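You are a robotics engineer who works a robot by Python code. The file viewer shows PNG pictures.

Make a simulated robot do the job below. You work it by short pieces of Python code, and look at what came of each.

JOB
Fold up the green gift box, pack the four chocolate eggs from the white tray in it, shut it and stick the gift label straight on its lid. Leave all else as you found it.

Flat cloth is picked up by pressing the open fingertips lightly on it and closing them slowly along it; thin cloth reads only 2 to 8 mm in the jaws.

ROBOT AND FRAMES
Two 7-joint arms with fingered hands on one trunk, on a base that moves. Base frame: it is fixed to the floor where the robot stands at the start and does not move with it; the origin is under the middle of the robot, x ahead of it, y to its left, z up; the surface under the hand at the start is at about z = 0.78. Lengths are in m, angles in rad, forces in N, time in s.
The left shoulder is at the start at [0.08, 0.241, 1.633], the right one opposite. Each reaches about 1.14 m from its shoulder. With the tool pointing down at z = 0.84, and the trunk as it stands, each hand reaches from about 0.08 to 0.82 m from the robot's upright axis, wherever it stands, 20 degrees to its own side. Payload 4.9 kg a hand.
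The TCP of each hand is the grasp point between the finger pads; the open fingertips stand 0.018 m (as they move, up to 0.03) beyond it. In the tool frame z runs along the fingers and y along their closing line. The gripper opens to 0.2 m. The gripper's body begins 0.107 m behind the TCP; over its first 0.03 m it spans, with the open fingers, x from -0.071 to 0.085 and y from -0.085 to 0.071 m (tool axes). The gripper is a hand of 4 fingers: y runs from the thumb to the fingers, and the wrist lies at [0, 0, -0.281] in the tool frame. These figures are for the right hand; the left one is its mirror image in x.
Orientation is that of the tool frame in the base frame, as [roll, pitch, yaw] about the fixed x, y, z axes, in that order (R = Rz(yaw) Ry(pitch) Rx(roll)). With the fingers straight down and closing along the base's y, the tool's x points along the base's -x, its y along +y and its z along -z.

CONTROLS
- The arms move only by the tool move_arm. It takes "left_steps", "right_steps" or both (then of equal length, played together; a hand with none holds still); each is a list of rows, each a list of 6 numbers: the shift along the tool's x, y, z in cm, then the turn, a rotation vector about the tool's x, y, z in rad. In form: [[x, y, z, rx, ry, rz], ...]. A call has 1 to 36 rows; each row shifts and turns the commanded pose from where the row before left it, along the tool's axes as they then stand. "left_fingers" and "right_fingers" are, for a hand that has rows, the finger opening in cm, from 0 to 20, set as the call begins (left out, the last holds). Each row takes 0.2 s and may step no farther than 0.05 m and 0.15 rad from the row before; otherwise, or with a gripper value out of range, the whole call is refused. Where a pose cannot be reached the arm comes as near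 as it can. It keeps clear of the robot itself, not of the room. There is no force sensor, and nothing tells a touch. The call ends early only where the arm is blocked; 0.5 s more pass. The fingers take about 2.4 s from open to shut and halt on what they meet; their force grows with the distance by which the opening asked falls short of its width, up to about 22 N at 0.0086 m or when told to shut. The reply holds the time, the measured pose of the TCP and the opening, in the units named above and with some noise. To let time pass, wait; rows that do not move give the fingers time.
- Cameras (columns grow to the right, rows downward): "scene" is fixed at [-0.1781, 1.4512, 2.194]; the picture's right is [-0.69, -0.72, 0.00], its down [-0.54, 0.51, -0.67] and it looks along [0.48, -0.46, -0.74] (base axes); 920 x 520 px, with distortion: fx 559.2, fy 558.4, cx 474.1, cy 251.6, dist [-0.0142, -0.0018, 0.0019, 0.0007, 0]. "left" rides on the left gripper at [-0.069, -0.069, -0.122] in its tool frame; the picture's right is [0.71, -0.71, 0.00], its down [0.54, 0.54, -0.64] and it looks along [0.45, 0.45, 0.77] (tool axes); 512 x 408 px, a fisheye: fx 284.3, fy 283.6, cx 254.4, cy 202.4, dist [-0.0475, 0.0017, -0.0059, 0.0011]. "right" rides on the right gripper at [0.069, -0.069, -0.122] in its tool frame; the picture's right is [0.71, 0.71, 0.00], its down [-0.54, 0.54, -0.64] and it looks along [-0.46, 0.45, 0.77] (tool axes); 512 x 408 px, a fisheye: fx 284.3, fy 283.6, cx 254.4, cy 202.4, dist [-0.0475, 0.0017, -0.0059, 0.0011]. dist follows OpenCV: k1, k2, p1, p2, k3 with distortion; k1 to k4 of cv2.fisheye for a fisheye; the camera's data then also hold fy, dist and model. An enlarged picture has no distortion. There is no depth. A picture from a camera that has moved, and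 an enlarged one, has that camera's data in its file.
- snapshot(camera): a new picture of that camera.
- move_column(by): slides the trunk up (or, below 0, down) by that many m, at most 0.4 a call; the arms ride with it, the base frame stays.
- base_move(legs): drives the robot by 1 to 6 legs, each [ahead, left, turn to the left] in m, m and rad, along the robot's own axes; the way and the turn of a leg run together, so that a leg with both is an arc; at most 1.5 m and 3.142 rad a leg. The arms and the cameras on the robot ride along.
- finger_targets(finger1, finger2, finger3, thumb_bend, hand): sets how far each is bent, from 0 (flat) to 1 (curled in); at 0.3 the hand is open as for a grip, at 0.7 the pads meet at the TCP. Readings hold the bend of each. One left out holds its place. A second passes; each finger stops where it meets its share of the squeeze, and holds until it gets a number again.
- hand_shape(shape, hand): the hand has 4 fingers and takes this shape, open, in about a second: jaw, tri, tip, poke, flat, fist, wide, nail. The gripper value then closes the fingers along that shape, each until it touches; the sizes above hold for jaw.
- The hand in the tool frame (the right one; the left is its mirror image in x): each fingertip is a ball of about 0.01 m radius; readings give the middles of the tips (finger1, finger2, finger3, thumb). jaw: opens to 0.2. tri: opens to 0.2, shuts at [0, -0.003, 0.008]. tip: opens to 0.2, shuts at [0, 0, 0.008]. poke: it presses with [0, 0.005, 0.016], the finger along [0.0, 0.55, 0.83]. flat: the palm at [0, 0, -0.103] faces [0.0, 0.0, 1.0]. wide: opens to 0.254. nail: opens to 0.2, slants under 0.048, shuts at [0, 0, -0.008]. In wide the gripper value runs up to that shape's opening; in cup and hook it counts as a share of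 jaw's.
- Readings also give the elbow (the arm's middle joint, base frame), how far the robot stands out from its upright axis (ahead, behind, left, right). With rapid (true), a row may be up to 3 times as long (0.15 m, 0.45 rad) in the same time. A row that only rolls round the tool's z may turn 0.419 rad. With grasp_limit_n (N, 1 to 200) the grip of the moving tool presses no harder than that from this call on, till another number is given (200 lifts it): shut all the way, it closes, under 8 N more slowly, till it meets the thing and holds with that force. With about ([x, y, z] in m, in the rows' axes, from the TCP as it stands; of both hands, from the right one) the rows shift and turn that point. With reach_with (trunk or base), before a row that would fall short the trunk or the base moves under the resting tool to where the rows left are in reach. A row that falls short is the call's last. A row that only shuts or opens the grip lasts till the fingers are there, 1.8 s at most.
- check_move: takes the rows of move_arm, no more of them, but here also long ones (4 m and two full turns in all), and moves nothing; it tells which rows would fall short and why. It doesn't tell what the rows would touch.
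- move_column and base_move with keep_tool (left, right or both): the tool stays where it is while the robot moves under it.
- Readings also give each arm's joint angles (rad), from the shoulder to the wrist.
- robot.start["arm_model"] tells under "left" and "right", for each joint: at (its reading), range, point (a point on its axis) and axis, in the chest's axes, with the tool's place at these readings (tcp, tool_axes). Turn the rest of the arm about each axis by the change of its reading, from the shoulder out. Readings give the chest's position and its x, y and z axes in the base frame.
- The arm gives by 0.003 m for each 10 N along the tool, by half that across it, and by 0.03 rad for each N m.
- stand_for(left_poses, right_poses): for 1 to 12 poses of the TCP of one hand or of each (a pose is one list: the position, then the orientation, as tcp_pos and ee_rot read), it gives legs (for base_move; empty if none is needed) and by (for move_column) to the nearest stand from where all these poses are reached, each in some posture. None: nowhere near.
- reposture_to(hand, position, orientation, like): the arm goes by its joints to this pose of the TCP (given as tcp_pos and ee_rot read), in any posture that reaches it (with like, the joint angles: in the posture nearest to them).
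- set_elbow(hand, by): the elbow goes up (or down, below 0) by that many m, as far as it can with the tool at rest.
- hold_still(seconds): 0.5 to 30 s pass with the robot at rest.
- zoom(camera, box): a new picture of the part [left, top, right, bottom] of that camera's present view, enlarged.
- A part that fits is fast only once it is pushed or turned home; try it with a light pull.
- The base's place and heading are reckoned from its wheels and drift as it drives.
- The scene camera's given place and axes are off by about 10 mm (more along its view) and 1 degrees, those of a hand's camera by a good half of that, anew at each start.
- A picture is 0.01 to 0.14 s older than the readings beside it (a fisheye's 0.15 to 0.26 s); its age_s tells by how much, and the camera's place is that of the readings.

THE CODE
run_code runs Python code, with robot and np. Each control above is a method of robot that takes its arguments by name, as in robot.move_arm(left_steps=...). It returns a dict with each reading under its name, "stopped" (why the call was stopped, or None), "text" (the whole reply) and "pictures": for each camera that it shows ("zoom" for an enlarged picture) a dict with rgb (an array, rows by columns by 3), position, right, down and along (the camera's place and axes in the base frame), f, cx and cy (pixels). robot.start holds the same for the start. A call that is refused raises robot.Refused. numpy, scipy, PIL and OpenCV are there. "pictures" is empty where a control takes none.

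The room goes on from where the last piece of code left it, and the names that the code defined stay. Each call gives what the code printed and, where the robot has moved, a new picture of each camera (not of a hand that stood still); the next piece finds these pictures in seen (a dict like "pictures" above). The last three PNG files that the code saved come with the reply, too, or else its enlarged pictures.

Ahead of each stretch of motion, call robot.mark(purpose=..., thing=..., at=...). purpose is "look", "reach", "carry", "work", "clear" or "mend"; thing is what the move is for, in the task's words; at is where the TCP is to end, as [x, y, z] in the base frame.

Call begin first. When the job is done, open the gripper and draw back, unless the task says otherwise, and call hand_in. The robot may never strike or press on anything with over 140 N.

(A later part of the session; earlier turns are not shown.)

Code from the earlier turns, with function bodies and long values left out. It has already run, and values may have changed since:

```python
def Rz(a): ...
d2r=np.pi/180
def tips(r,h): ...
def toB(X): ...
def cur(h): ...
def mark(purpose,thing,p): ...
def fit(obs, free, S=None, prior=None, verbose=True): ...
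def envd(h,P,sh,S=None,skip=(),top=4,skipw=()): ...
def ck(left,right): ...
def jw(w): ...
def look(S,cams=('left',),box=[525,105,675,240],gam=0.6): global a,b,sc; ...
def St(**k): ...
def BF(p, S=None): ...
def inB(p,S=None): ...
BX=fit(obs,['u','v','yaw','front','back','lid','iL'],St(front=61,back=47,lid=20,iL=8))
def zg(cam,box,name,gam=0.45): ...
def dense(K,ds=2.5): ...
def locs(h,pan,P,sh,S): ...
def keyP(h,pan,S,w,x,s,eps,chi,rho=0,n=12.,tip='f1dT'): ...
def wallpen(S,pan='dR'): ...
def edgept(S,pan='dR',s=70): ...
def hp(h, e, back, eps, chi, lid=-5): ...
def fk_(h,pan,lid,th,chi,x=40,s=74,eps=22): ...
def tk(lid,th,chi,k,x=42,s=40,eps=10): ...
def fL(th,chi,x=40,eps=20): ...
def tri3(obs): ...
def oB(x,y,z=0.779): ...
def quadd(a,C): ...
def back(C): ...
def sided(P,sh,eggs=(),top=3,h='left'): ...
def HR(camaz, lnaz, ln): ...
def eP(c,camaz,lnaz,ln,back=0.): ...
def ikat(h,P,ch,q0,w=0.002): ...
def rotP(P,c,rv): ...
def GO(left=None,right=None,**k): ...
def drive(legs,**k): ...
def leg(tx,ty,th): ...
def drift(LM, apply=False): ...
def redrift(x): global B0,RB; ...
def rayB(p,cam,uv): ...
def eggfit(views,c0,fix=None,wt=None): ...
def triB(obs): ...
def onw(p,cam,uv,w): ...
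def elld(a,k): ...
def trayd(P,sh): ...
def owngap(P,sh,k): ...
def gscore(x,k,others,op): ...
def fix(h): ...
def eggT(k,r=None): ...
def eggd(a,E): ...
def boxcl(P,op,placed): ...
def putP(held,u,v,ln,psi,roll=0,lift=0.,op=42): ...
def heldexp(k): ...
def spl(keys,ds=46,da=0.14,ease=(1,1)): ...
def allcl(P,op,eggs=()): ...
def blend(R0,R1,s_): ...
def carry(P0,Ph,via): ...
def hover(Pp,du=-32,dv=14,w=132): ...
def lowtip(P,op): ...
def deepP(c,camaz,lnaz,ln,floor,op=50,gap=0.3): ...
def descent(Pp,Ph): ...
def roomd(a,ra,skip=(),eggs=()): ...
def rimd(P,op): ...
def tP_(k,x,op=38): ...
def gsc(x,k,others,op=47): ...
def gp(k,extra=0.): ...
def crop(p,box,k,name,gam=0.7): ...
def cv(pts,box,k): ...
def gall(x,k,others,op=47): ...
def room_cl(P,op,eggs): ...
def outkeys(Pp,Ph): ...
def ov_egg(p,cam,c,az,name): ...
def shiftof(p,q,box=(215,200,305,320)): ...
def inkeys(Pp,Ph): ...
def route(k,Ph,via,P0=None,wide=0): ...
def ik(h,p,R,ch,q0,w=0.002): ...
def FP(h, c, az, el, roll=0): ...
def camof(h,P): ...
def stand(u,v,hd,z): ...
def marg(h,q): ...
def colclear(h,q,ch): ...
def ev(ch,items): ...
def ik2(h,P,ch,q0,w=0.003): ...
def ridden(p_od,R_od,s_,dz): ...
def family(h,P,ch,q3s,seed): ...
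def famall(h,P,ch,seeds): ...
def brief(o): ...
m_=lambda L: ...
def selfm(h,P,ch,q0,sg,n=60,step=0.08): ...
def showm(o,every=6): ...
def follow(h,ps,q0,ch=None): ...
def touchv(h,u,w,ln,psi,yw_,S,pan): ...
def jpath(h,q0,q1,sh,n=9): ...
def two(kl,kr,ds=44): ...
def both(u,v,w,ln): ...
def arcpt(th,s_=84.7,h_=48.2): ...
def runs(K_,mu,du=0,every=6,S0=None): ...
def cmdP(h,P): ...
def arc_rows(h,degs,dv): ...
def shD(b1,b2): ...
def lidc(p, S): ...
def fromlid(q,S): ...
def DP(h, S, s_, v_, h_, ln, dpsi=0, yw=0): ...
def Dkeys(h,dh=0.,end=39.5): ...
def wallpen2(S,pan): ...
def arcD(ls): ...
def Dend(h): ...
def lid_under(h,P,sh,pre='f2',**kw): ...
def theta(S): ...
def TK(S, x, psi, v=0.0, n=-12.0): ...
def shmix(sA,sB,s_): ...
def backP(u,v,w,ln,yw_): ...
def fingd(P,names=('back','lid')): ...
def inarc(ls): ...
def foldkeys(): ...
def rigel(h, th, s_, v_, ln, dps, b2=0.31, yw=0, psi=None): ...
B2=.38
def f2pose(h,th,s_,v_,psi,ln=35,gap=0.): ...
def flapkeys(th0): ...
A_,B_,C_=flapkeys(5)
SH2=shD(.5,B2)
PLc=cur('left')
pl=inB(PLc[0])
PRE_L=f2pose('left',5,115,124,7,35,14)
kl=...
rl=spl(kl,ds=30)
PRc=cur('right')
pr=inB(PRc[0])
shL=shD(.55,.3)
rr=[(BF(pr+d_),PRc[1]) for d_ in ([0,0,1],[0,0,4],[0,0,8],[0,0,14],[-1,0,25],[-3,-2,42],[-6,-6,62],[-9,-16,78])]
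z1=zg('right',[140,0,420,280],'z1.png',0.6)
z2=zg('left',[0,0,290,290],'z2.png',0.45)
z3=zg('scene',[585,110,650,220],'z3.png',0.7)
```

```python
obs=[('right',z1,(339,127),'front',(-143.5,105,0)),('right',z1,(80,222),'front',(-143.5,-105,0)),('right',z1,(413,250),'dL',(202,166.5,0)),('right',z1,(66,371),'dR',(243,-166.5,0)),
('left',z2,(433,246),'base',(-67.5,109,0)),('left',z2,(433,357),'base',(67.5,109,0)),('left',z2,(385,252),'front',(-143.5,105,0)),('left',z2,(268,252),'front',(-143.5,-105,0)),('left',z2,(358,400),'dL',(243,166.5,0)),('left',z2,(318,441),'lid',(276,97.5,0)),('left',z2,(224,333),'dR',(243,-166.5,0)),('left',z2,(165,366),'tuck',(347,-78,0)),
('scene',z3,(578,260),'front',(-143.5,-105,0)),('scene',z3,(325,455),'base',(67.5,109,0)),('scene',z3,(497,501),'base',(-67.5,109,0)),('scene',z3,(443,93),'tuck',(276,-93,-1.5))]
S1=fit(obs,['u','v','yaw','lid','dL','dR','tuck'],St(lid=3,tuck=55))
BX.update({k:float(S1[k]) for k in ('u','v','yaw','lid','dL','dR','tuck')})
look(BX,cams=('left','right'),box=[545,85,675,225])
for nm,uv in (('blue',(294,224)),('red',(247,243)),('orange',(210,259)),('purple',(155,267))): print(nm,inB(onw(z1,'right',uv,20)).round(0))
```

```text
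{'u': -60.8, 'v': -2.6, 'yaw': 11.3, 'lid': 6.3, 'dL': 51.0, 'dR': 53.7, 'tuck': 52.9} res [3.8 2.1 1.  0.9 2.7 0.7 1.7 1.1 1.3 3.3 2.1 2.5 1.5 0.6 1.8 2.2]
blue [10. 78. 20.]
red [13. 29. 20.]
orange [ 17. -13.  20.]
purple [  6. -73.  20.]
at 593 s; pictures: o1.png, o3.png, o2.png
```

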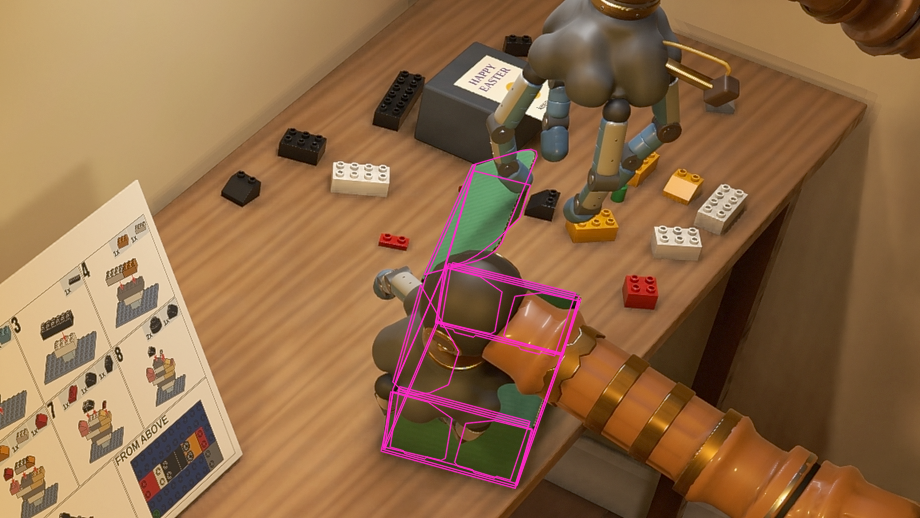

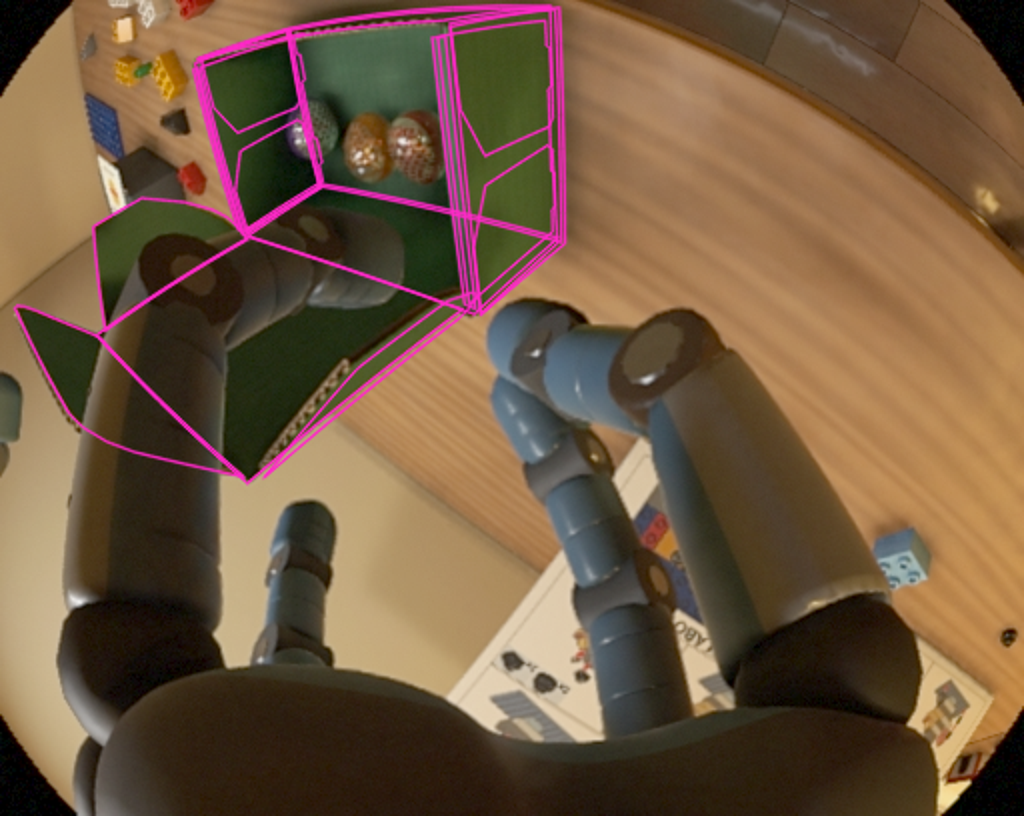

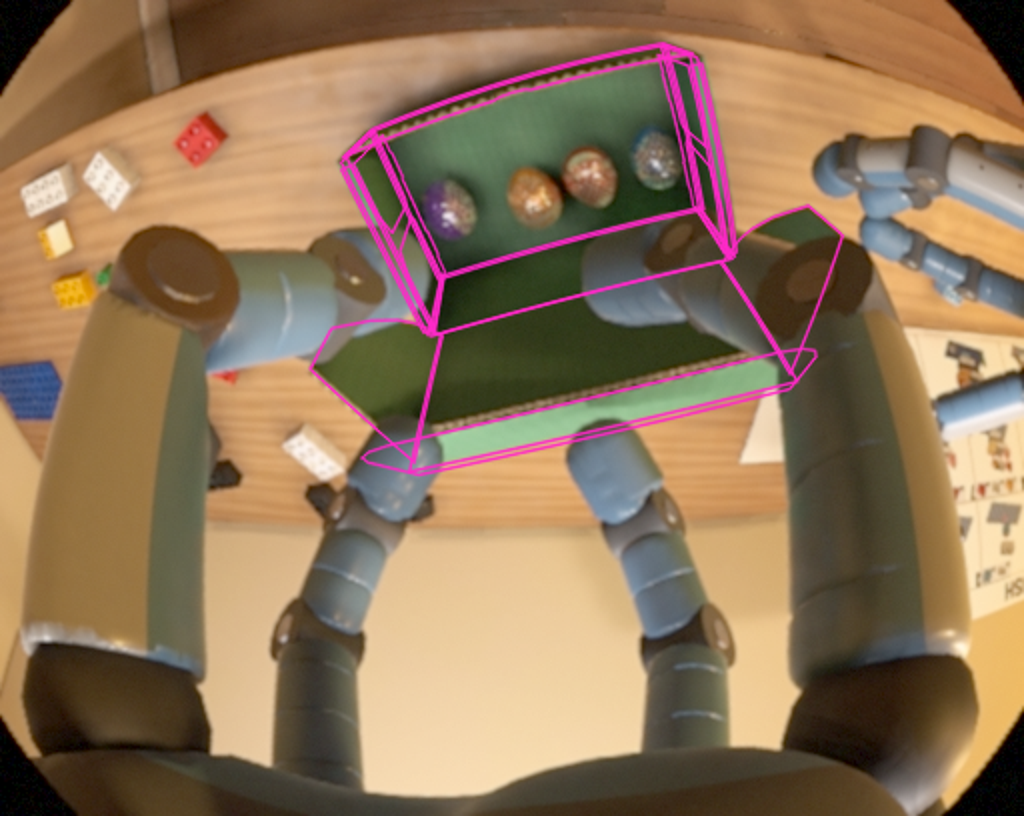

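```python
th0=theta(BX); A_,B_,C_=flapkeys(th0)
A_=[(th0,115,122,th0+2,35,14,53),(th0,115,92,th0+2,35,13,53),(th0,115,80,th0+2,35,12,60),(th0,115,69,th0+2,35,10,71),(th0,115,58,th0+2,35,7,83),(th0,115,50,th0+2,35,5,92)]
FL_=[f2pose('left',*k[:6]) for k in A_]; FR_=[f2pose('right',*k[:6]) for k in A_]
PRc=cur('right'); pr=inB(PRc[0]); print(pr,inB(FR_[0][0]))
kr=[PRc,(BF((-25,-105,280)),blend(PRc[1],FR_[0][1],.35)),(BF((5,-188,235)),blend(PRc[1],FR_[0][1],.75)),(FR_[0][0]+Rz(BX['yaw']*d2r)@[0,-10,10],FR_[0][1]),FR_[1]]
rr=spl(kr,ds=44,ease=(1,1))
for P in rr: print(inB(P[0]).round(0),envd('right',P,SH2,top=2),envd('right',P,shD(.53,.47),top=1))
PLc=cur('left'); rl=[PLc]*(len(rr)-4)+[(PLc[0]+(FL_[1][0]-PLc[0])*s_,blend(PLc[1],FL_[1][1],s_)) for s_ in (.15,.45,.8,1)]
for P in rl[-5:]: print(inB(P[0]).round(0),envd('left',P,SH2,top=2))
for k,P in zip(A_,FL_): print(k[2],envd('left',P,SH2,S=St(dL=k[6]),top=2))
print(ck(rl+FL_[2:],rr+FR_[2:]))
```

```text
[-35.54211145 -13.78205759 284.17761986] [  29.22706355 -178.71912837  159.96853611]
[-35. -31. 284.] [(31.0, 'f3dT', 'tuck'), (61.8, 'f2dT', 'lid')] [(24.7, 'f2dT', 'tuck')]
[-32. -61. 283.] [(27.6, 'f3dT', 'tuck'), (64.7, 'f2dT', 'lid')] [(27.2, 'f2dT', 'tuck')]
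[ -25. -104.  280.] [(32.4, 'f3dT', 'tuck'), (67.8, 'f2dT', 'lid')] [(31.7, 'f2dT', 'tuck')]
[ -16. -145.  270.] [(45.5, 'f2dT', 'tuck'), (63.2, 'f2dT', 'lid')] [(33.0, 'f2dT', 'tuck')]
[  -3. -180.  249.] [(48.5, 'f2dT', 'tuck'), (54.8, 'f2dT', 'lid')] [(46.1, 'f2dT', 'tuck')]
[  15. -190.  214.] [(39.8, 'f2dT', 'lid'), (42.5, 'f2dT', 'tuck')] [(43.5, 'f2dT', 'lid')]
[  29. -189.  173.] [(18.4, 'f1dT', 'dR'), (32.8, 'f2dT', 'lid')] [(15.5, 'f1dT', 'dR')]
[  30. -166.  161.] [(14.6, 'f1dT', 'dR'), (17.0, 'f2dT', 'lid')] [(7.9, 'f1dT', 'dR')]
[  28. -149.  160.] [(4.1, 'thdT', 'dR'), (12.7, 'f2d', 'lid')] [(0.1, 'f2dT', 'dR')]
[ 17. 177. 159.] [(14.4, 'f2dT', 'dL'), (15.6, 'f2dT', 'lid')]
[ 18. 173. 159.] [(12.1, 'f2dT', 'dL'), (12.7, 'f2dT', 'lid')]
[ 22. 164. 159.] [(9.2, 'f2dT', 'dL'), (9.3, 'f2dT', 'lid')]
[ 26. 154. 160.] [(4.4, 'thdT', 'dL'), (10.6, 'f2dT', 'lid')]
[ 28. 149. 160.] [(0.9, 'thdT', 'dL'), (12.7, 'f2d', 'lid')]
122 [(13.1, 'f1dT', 'dL'), (24.1, 'f2dT', 'lid')]
92 [(3.2, 'thdT', 'dL'), (12.7, 'f2d', 'lid')]
80 [(0.4, 'thdT', 'dL'), (11.7, 'f2d', 'lid')]
69 [(0.4, 'thdT', 'dL'), (9.7, 'f2d', 'lid')]
58 [(0.2, 'thdT', 'dL'), (6.7, 'f2d', 'lid')]
50 [(-0.3, 'f3dT', 'dL'), (4.7, 'f2d', 'lid')]
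every row is in reach
at 593 s; pictures: scene
```

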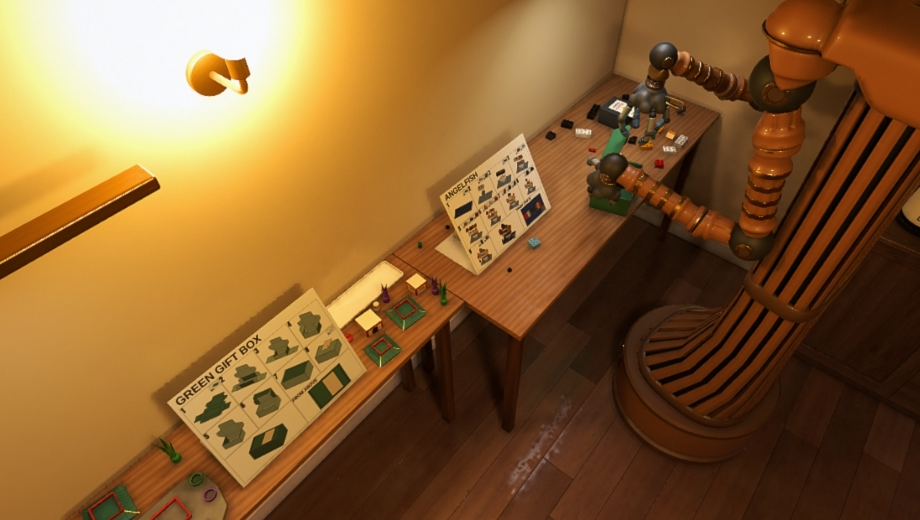

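```python
F1L=f2pose('left',th0,115,99,th0+2,35,13); F1R=f2pose('right',th0,115,99,th0+2,35,13)
kr[-1]=F1R; rr=spl(kr,ds=44,ease=(1,1))
rl=[PLc]*(len(rr)-4)+[(PLc[0]+(F1L[0]-PLc[0])*s_,blend(PLc[1],F1L[1],s_)) for s_ in (.15,.45,.8,1)]
mark('mend','green gift box (side flaps)',F1R[0])
r=robot.finger_targets(finger1=.5,finger2=B2,finger3=.7,thumb_bend=.7,hand='right'); print(r['right_bend'])
r=robot.finger_targets(finger1=.5,finger2=B2,hand='left'); print(r['right_bend'],r['left_bend'])
r=GO(left=rl,right=rr)
look(BX,cams=('left','right'),box=[545,85,675,225])
for h in ('left','right'): print(h,[lidc(t,BX).round(1).tolist() for t in toB(tips(r,h))*1000])
```

```text
[0.5, 0.42, 0.64, 0.7]
[0.5, 0.38, 0.68, 0.72] [0.5, 0.35, 0.68, 0.7]
t 598.5 stopped None base [0.0841, 0.0052, -0.029] chest z 1.5623
  left tcpB [-62.3 156.7 157.6] err [ 1.3  1.  -2.3] [2. 0. 3.] w 0.0455 fingers [0.5, 0.38, 0.68, 0.7]
    tipsB [[-96.6, 109.7, 170.7], [7.5, 113.0, 192.8], [-51.9, 160.3, 146.1], [-69.8, 157.0, 145.5]] q [0.291, -0.239, -0.136, 2.026, 0.524, -1.51, -0.473]
  right tcpB [  -1.5 -149.1  159.2] err [ 1.1  0.6 -0.7] [-0. -1. -2.] w 0.0455 fingers [0.5, 0.38, 0.68, 0.7]
    tipsB [[-52.0, -119.1, 172.6], [46.6, -81.1, 195.0], [10.1, -147.9, 148.2], [-5.8, -151.4, 150.7]] q [0.775, 0.679, -1.272, 1.281, 1.26, -1.496, -0.929]
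left [[96.1, 117.2, 78.2], [112.1, 100.0, -25.6], [68.3, 158.0, 26.0], [68.8, 158.3, 44.2]]
right [[98.0, -116.0, 79.2], [114.3, -98.1, -26.1], [70.4, -156.4, 25.4], [73.8, -156.7, 41.5]]
at 598 s; pictures: scene, right, left, o1.png, o3.png, o2.png
```

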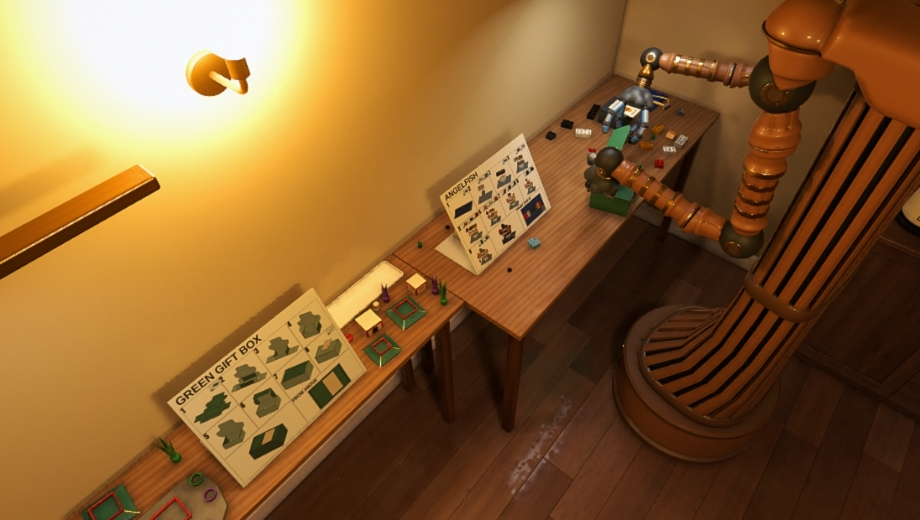

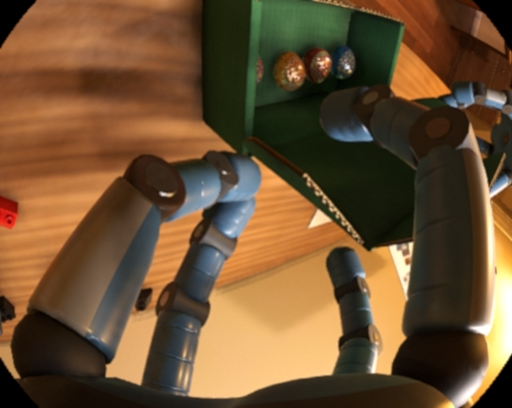

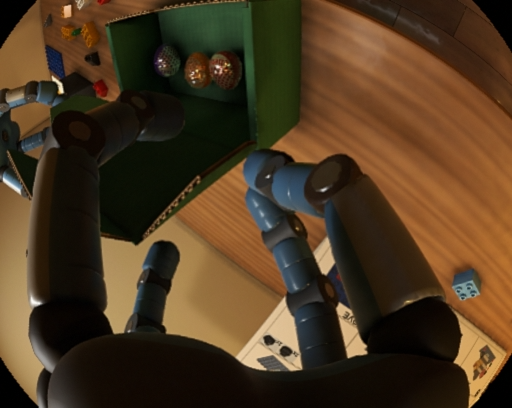

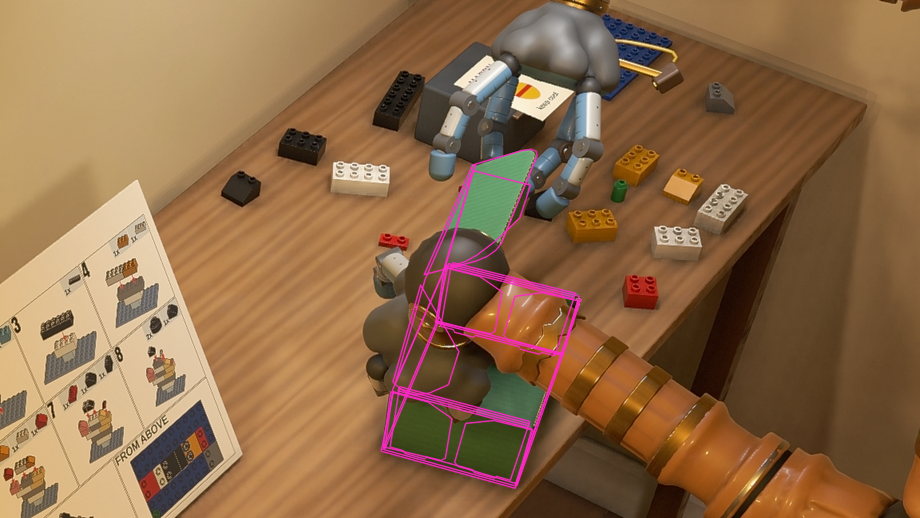

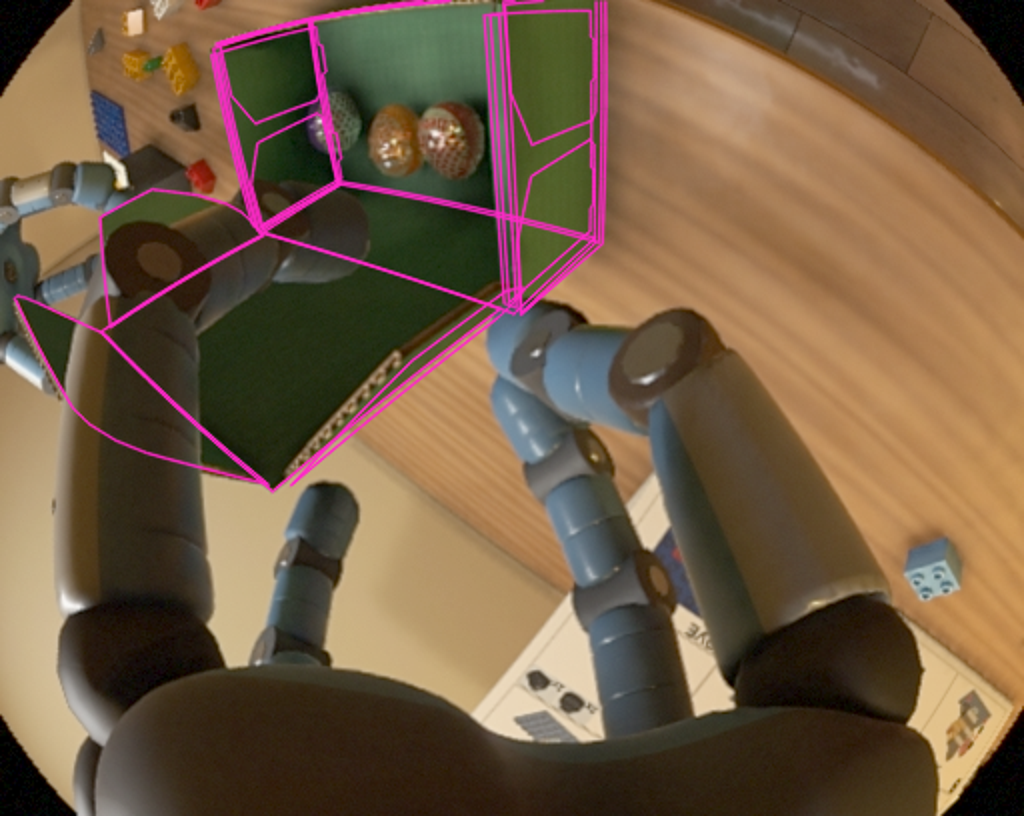

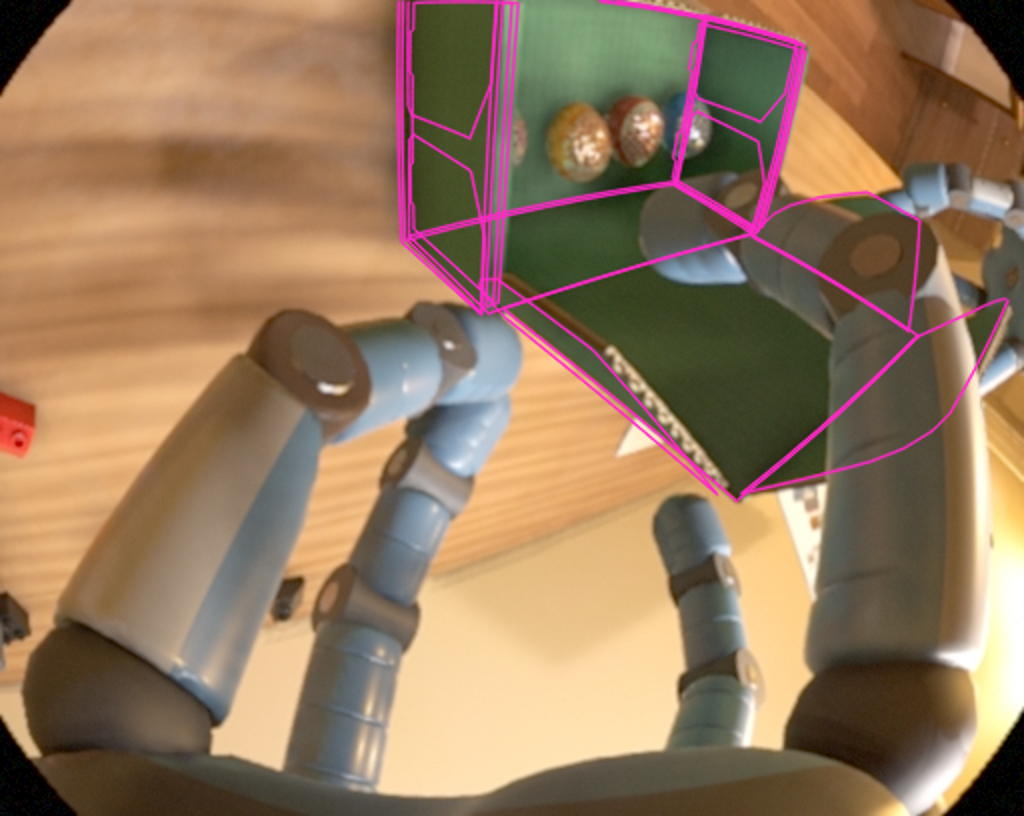

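```python
A2=[(th0,115,91,th0+2,35,13),(th0,115,82,th0+2,35,12),(th0,115,73,th0+2,35,10.5),(th0,115,64,th0+2,35,8.5),(th0,115,56,th0+2,35,6.5),(th0,115,49.5,th0+2,35,5)]
rl=[f2pose('left',*k) for k in A2]; rr=[f2pose('right',*k) for k in A2]
mark('work','green gift box (fold the side flaps in)',rr[-1][0])
r=GO(left=rl,right=rr)
look(St(dL=92,dR=92),cams=('left','right'),box=[545,85,675,225])
for h in ('left','right'): print(h,[lidc(t,BX).round(1).tolist() for t in toB(tips(r,h))*1000])
```

```text
t 600.1 stopped None base [0.0841, 0.0052, -0.029] chest z 1.562
  left tcpB [-60.  108.5 158.3] err [ 1.7  2.9 -1.1] [3. 1. 2.] w 0.0455 fingers [0.5, 0.38, 0.68, 0.7]
    tipsB [[-94.3, 61.5, 171.4], [9.8, 64.7, 193.4], [-49.6, 112.1, 146.8], [-67.5, 108.8, 146.2]] q [0.244, -0.213, -0.213, 2.002, 0.473, -1.456, -0.37]
  right tcpB [ -19.6 -102.8  161. ] err [ 0.5 -0.1  1.6] [-1. -2. -4.] w 0.0455 fingers [0.5, 0.38, 0.68, 0.7]
    tipsB [[-70.0, -72.7, 174.2], [28.6, -34.9, 196.9], [-8.6, -101.9, 148.9], [-23.8, -105.1, 152.4]] q [0.805, 0.627, -1.321, 1.395, 1.213, -1.489, -0.838]
left [[97.2, 69.4, 85.4], [113.2, 52.2, -18.5], [69.4, 110.3, 33.2], [69.9, 110.6, 51.4]]
right [[100.1, -67.0, 87.6], [116.6, -49.2, -17.6], [71.7, -107.7, 34.7], [76.1, -107.8, 50.0]]
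at 600 s; pictures: scene, right, left, o1.png, o3.png, o2.png
```

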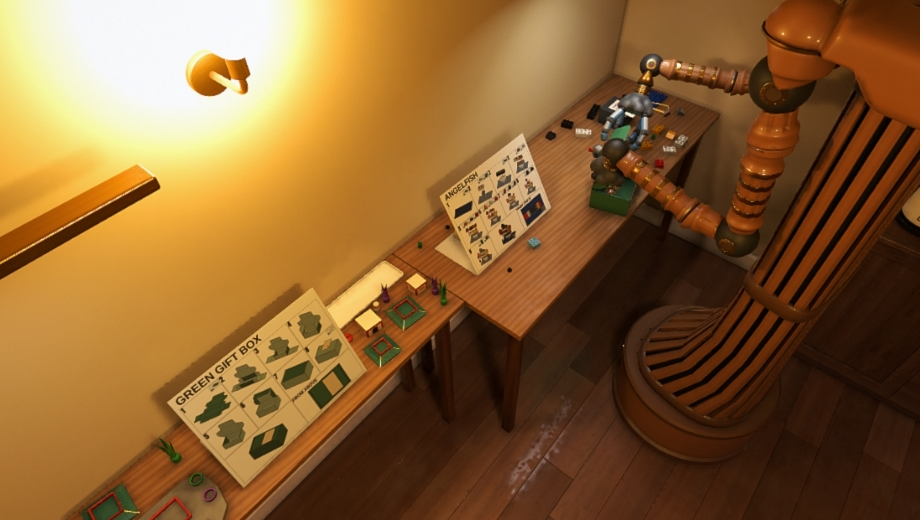

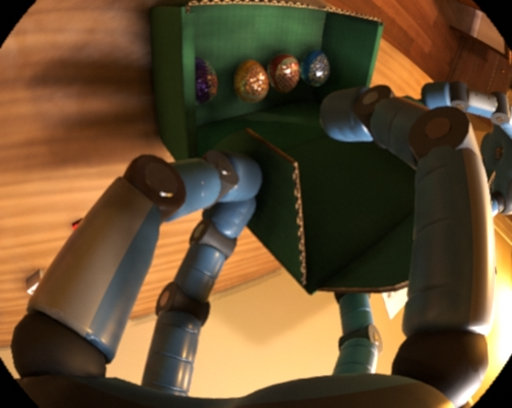

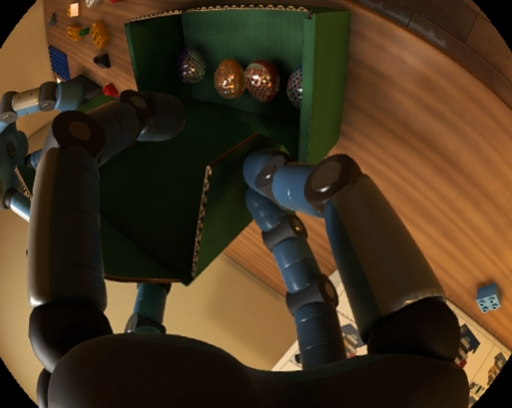

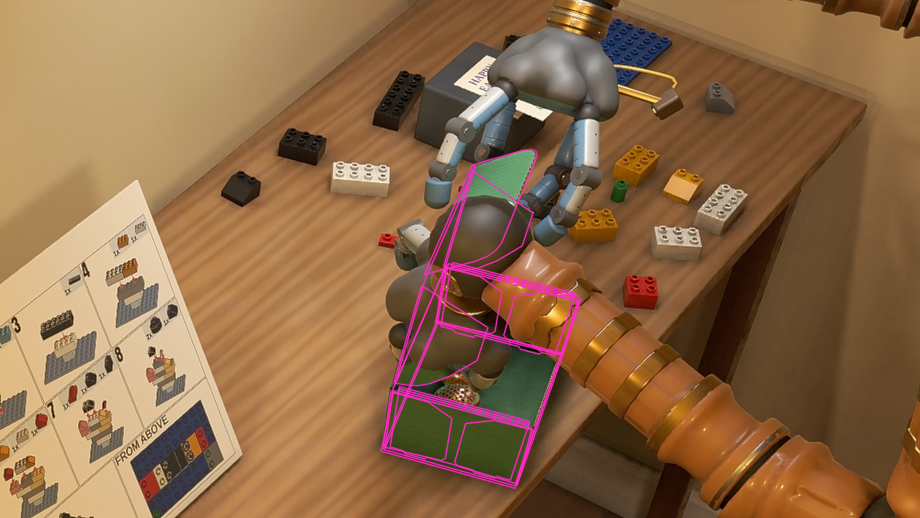

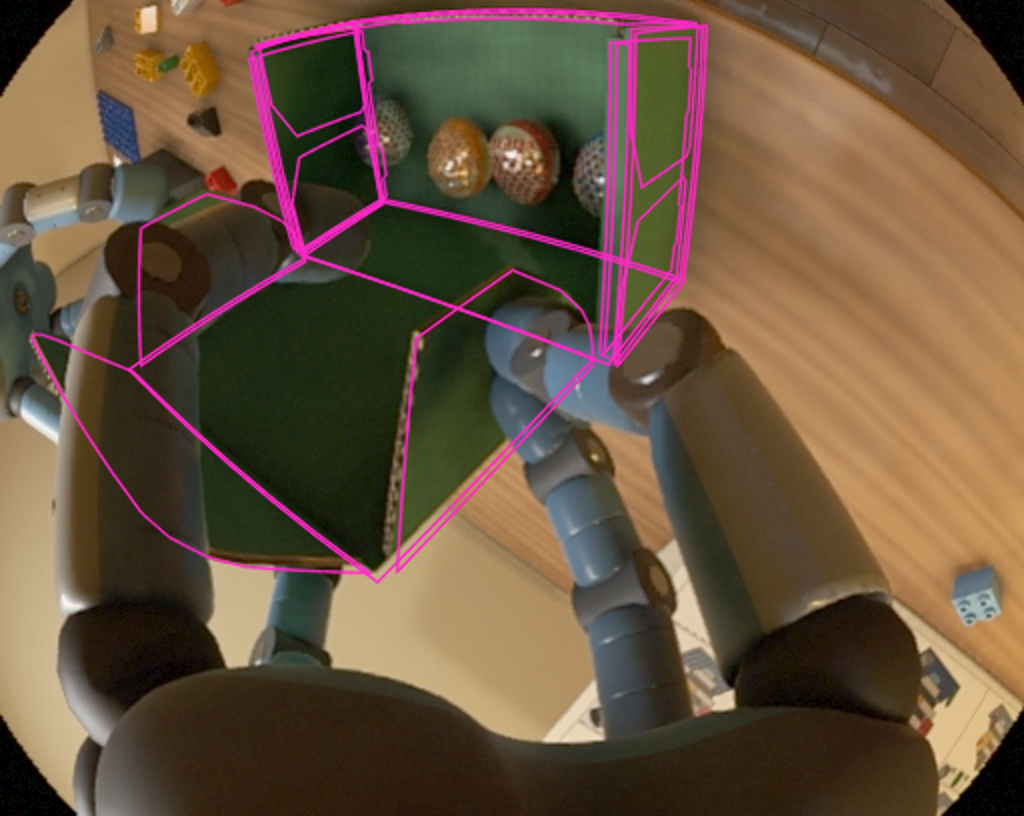

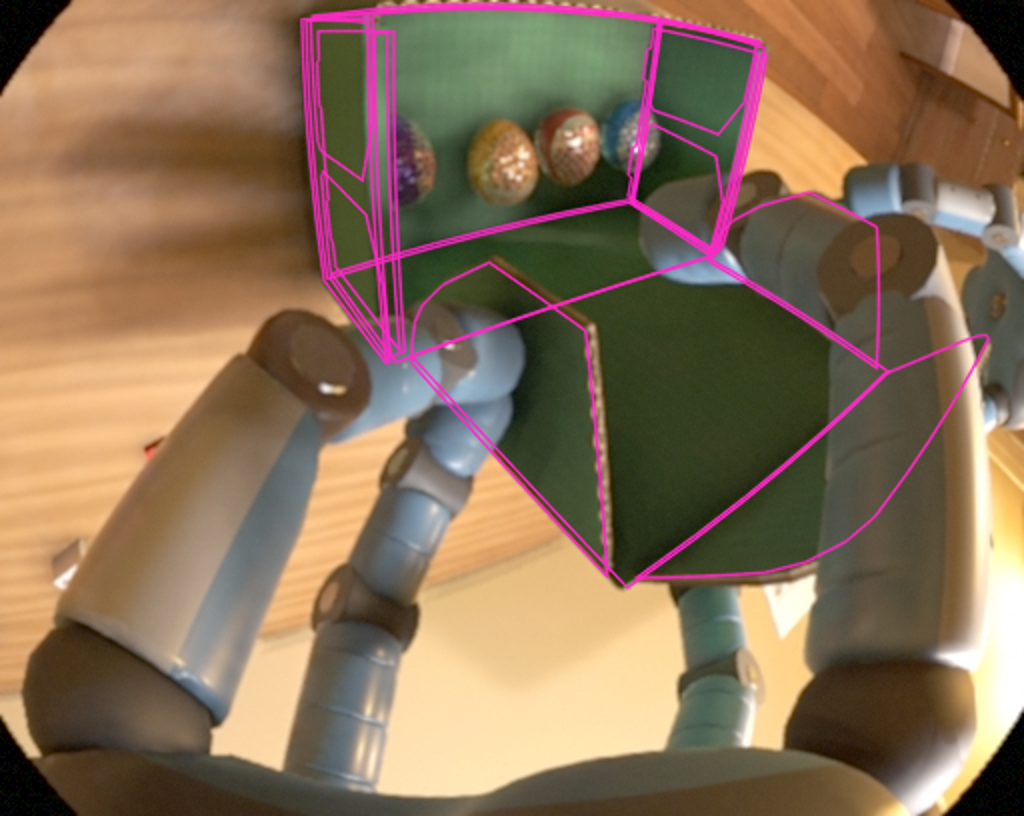

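```python
z1=zg('left',[160,110,320,300],'z1.png',0.4); z2=zg('right',[180,110,340,300],'z2.png',0.5)
```

```text
at 600 s; pictures: z1.png, z2.png
```

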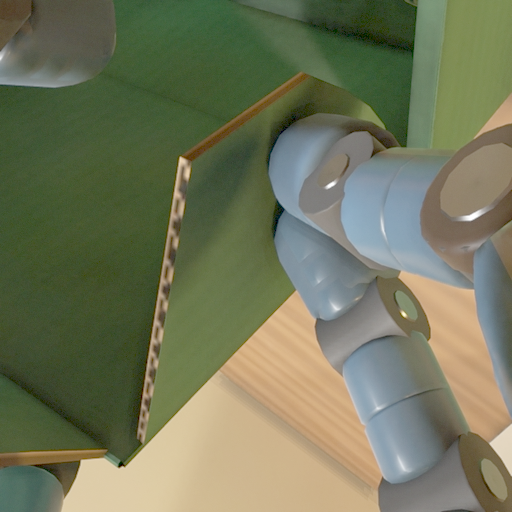

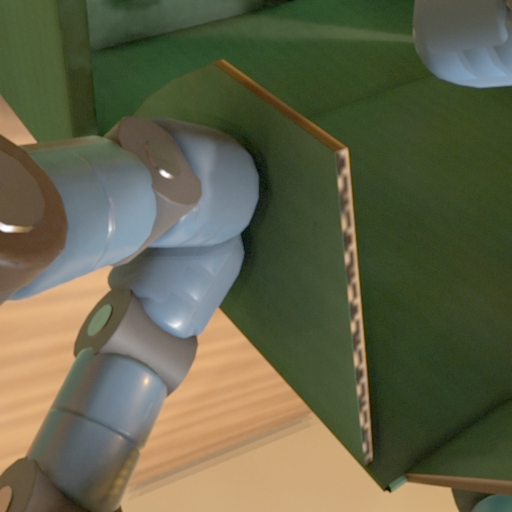

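```python
oL=[('left',z1,(303,73),'dL',(202,166.5,0)),('left',z1,(185,159),'dL',(243,166.5,0)),('left',z1,(142,441),'dL',(269,97.5,0)),('left',z1,(122,464),'lid',(276,97.5,0))]
oR=[('right',z2,(219,61),'dR',(202,-166.5,0)),('right',z2,(342,150),'dR',(243,-166.5,0)),('right',z2,(368,461),'dR',(269,-97.5,0)),('right',z2,(387,489),'lid',(276,-97.5,0))]
fit(oL,['lid','dL','v'],St(dL=90)); fit(oR,['lid','dR','v'],St(dR=90)); fit(oL+oR,['lid','dL','dR'],St(dL=90,dR=90)); S1=fit(oL+oR,['lid','dL','dR','v','yaw'],St(dL=90,dR=90))
```

```text
{'lid': 7.2, 'dL': 88.2, 'v': -5.2} res [0.6 1.  2.  1.9]
{'lid': 6.7, 'dR': 93.0, 'v': -3.6} res [0.  0.7 1.2 0.8]
{'lid': 7.2, 'dL': 90.5, 'dR': 92.3} res [0.4 0.8 3.3 3.  0.7 1.7 1.  1.8]
{'lid': 7.1, 'dL': 88.2, 'dR': 94.2, 'v': -4.8, 'yaw': 11.7} res [0.9 1.2 2.  1.9 0.1 1.1 1.5 0.5]
at 600 s; pictures: none, as the robot has not moved
```

```python
B2_=[(th0+0.5,114.5,0,th0+2.5,35,2),(7,114,0,9,35,0),(11,113.3,0,13,35,0),(15.5,112.6,0,17.5,35,0),(20,111.8,0,22,35,0),(24,111,0,26,35,0)]
def vv(k,v_): return k[:2]+(v_,)+k[3:]
rl=[f2pose('left',*vv(k,v_)) for k,v_ in zip(B2_,(45.5,45,45,45,45,45))]; rr=[f2pose('right',*vv(k,49.5)) for k in B2_]
mark('work','green gift box (lid, bring the side flaps inside the walls)',rr[-1][0])
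r=GO(left=rl,right=rr)
look(St(dL=92,dR=92,lid=27),cams=('left','right'),box=[545,85,675,225])
for h in ('left','right'): print(h,[lidc(t,St(lid=27)).round(1).tolist() for t in toB(tips(r,h))*1000])
```

```text
t 601.7 stopped None base [0.0841, 0.0052, -0.029] chest z 1.5635
  left tcpB [-87.1  97.7 129.3] err [ 1.1  2.  -1.6] [3. 1. 1.] w 0.0455 fingers [0.5, 0.38, 0.69, 0.7]
    tipsB [[-123.3, 50.5, 126.4], [-31.7, 51.6, 183.6], [-75.1, 102.4, 122.3], [-90.0, 99.0, 115.4]] q [0.178, -0.431, -0.243, 2.037, 0.307, -0.981, -0.548]
  right tcpB [ -46.7 -107.   132.5] err [0.8 1.2 1.6] [-3. -6.  3.] w 0.0455 fingers [0.5, 0.38, 0.68, 0.7]
    tipsB [[-99.1, -77.7, 129.3], [-15.4, -42.0, 187.3], [-32.2, -105.4, 125.1], [-47.4, -108.5, 123.1]] q [1.215, 0.391, -1.491, 1.555, 1.093, -1.328, -1.204]
left [[92.4, 64.3, 91.8], [108.0, 47.4, -13.8], [65.3, 105.8, 41.0], [65.2, 105.3, 57.8]]
right [[95.6, -66.2, 91.9], [112.3, -47.5, -13.1], [67.3, -106.4, 38.6], [71.8, -106.5, 53.6]]
at 602 s; pictures: scene, right, left, o1.png, o3.png, o2.png
```

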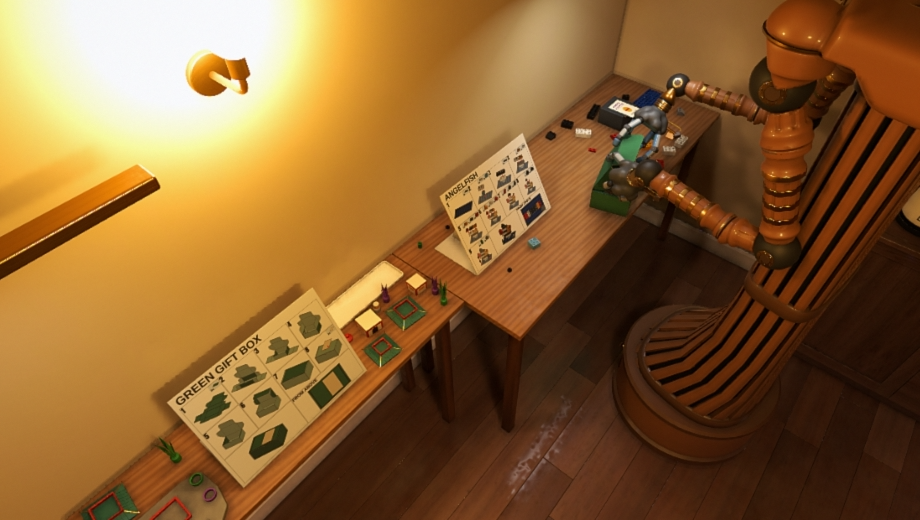

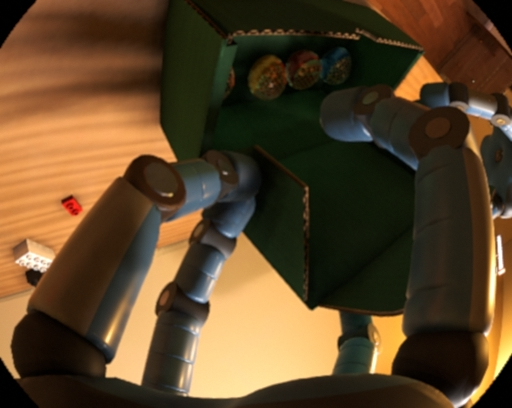

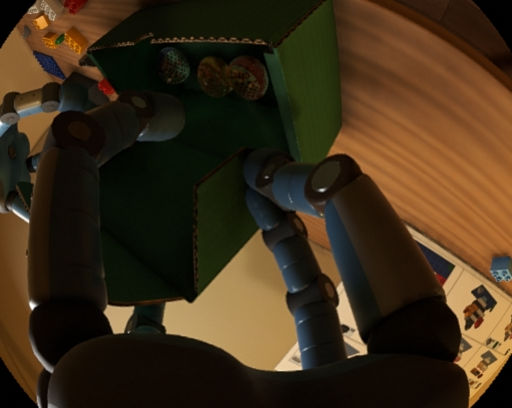

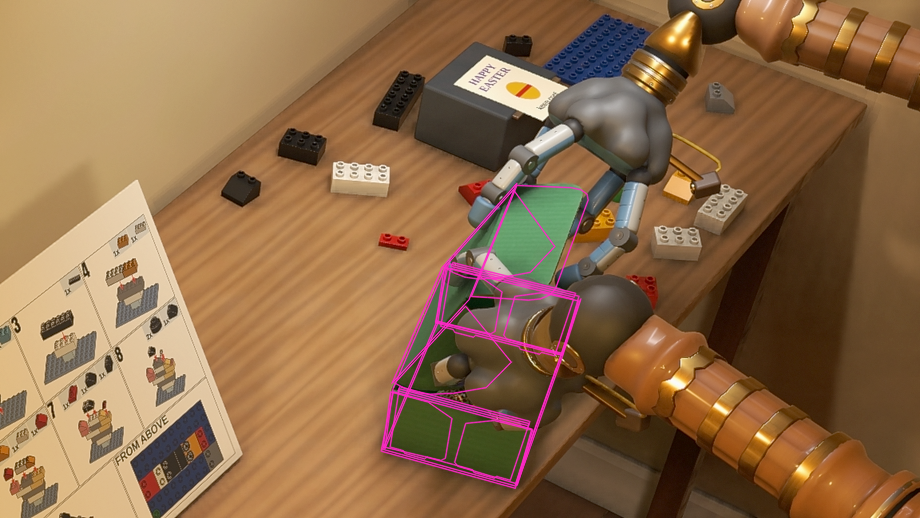

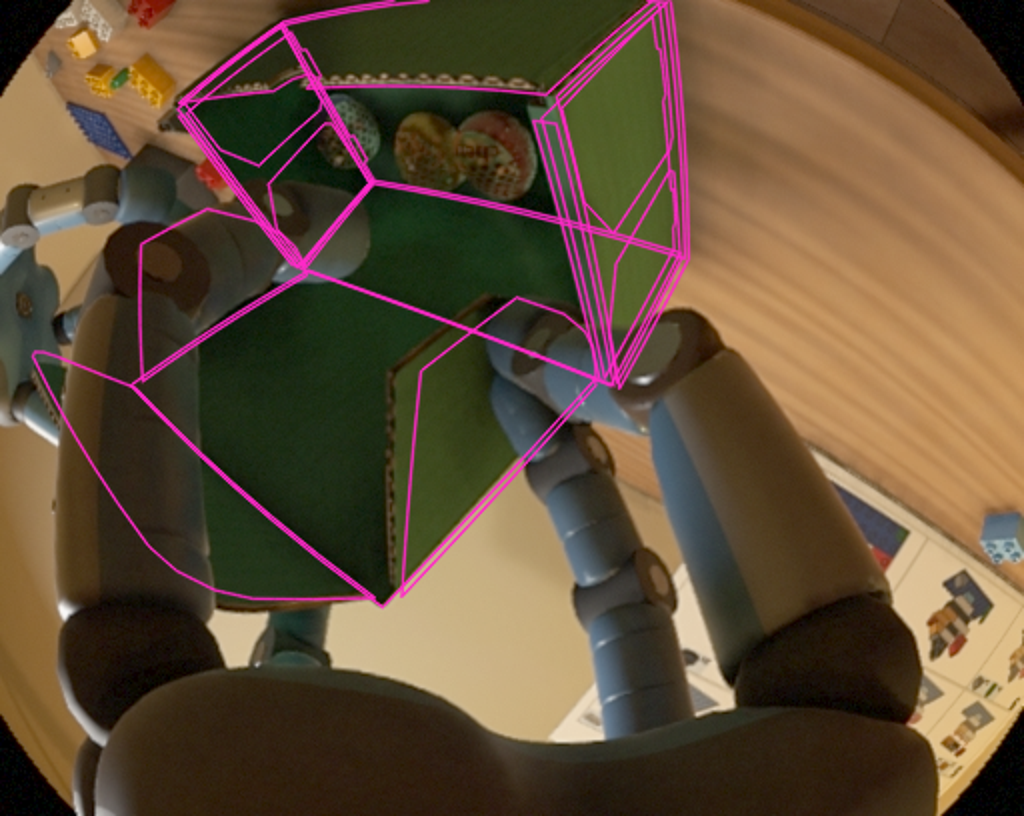

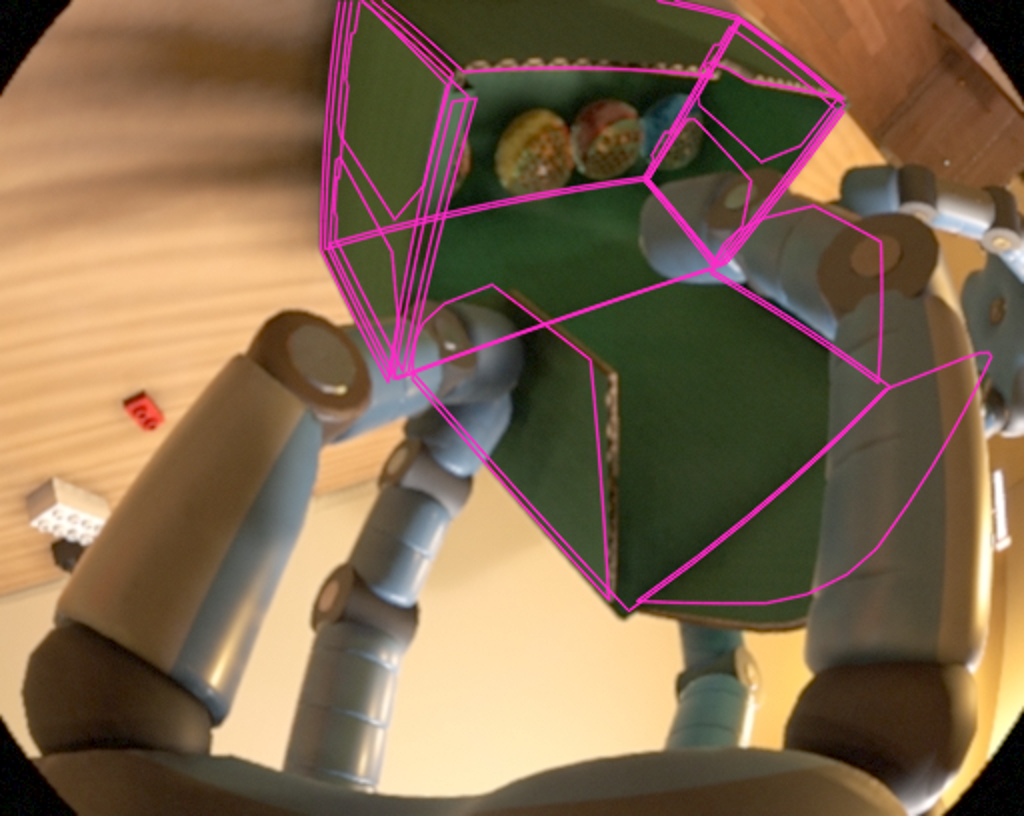

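```python
C2=[(29,110.5,52,28,35,0),(35,109.5,59,28,34,0),(42,108,67,26,32,0),(49,106.7,74,23,29,0),(56,105,76,20,26,0),(63,103.4,76,17.5,24,0),(70,101.7,76,15,22.5,0),(76,100.3,76,13,21.5,0),(80.5,99.5,76,12,21,0)]
rl=[f2pose('left',*vv(k,k[2]-d_)) for k,d_ in zip(C2,(3,2,1,1,1,1,1,1,1))]; rr=[f2pose('right',*k) for k in C2]
for k,P in zip(C2,rl): print(k[0],envd('left',P,SH2,S=St(lid=k[0]+3,dL=90,dR=90),top=3,skipw=('lid','dL')))
mark('work','green gift box (lid, crease its hinge)',rr[-1][0])
r=GO(left=rl,right=rr)
look(St(dL=90,dR=90,lid=83.5),cams=('left','right'),box=[545,85,675,225])
for h in ('left','right'): print(h,[lidc(t,St(lid=83.5)).round(1).tolist() for t in toB(tips(r,h))*1000])
```

```text
29 [(3.1, 'f2d', 'tuck'), (19.9, 'thd', 'sL'), (21.0, 'thd', 'oL')]
35 [(5.3, 'f2d', 'tuck'), (16.9, 'thdT', 'sL'), (18.0, 'thdT', 'oL')]
42 [(8.6, 'f2d', 'tuck'), (17.5, 'thdT', 'sL'), (17.8, 'thdT', 'oL')]
49 [(12.3, 'f2d', 'tuck'), (21.3, 'thdT', 'oL'), (21.7, 'thdT', 'sL')]
56 [(11.2, 'f1d', 'tuck'), (22.1, 'thdT', 'oL'), (22.9, 'thdT', 'sL')]
63 [(5.3, 'f1d', 'tuck'), (21.6, 'thdT', 'oL'), (23.0, 'f3dT', 'sL')]
70 [(4.2, 'f1dT', 'tuck'), (20.7, 'f3dT', 'oL'), (22.4, 'f3dT', 'sL')]
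76 [(11.7, 'f1dT', 'tuck'), (21.3, 'f3dT', 'oL'), (23.7, 'f3dT', 'sL')]
80.5 [(19.1, 'f1dT', 'tuck'), (22.1, 'f3dT', 'oL'), (24.8, 'f3dT', 'eFL')]
t 604.1 stopped None base [0.0842, 0.0052, -0.029] chest z 1.5622
  left tcpB [-168.7  116.7   79.4] err [ 2.   1.3 -0. ] [-6.  2.  8.] w 0.0483 fingers [0.49, 0.37, 0.68, 0.7]
    tipsB [[-202.6, 64.6, 78.8], [-95.0, 67.0, 107.8], [-158.6, 123.3, 69.4], [-175.5, 119.8, 67.3]] q [0.126, -0.456, -0.29, 2.039, 0.077, -1.223, -0.257]
  right tcpB [-115.8 -151.9   80.5] err [0.9 2.9 1.1] [ 2. -3. -8.] w 0.0483 fingers [0.49, 0.38, 0.68, 0.7]
    tipsB [[-168.1, -116.8, 78.7], [-65.9, -81.2, 107.8], [-102.4, -153.5, 71.5], [-118.5, -155.6, 72.2]] q [1.436, 0.367, -1.717, 1.658, 0.759, -1.454, -0.991]
left [[193.7, 93.7, 33.0], [93.9, 74.9, -13.1], [138.2, 142.6, 33.2], [155.0, 142.5, 38.2]]
right [[195.4, -91.0, 33.4], [94.4, -76.1, -13.0], [137.7, -139.9, 31.0], [153.8, -138.7, 33.0]]
at 604 s; pictures: scene, right, left, o1.png, o3.png, o2.png
```

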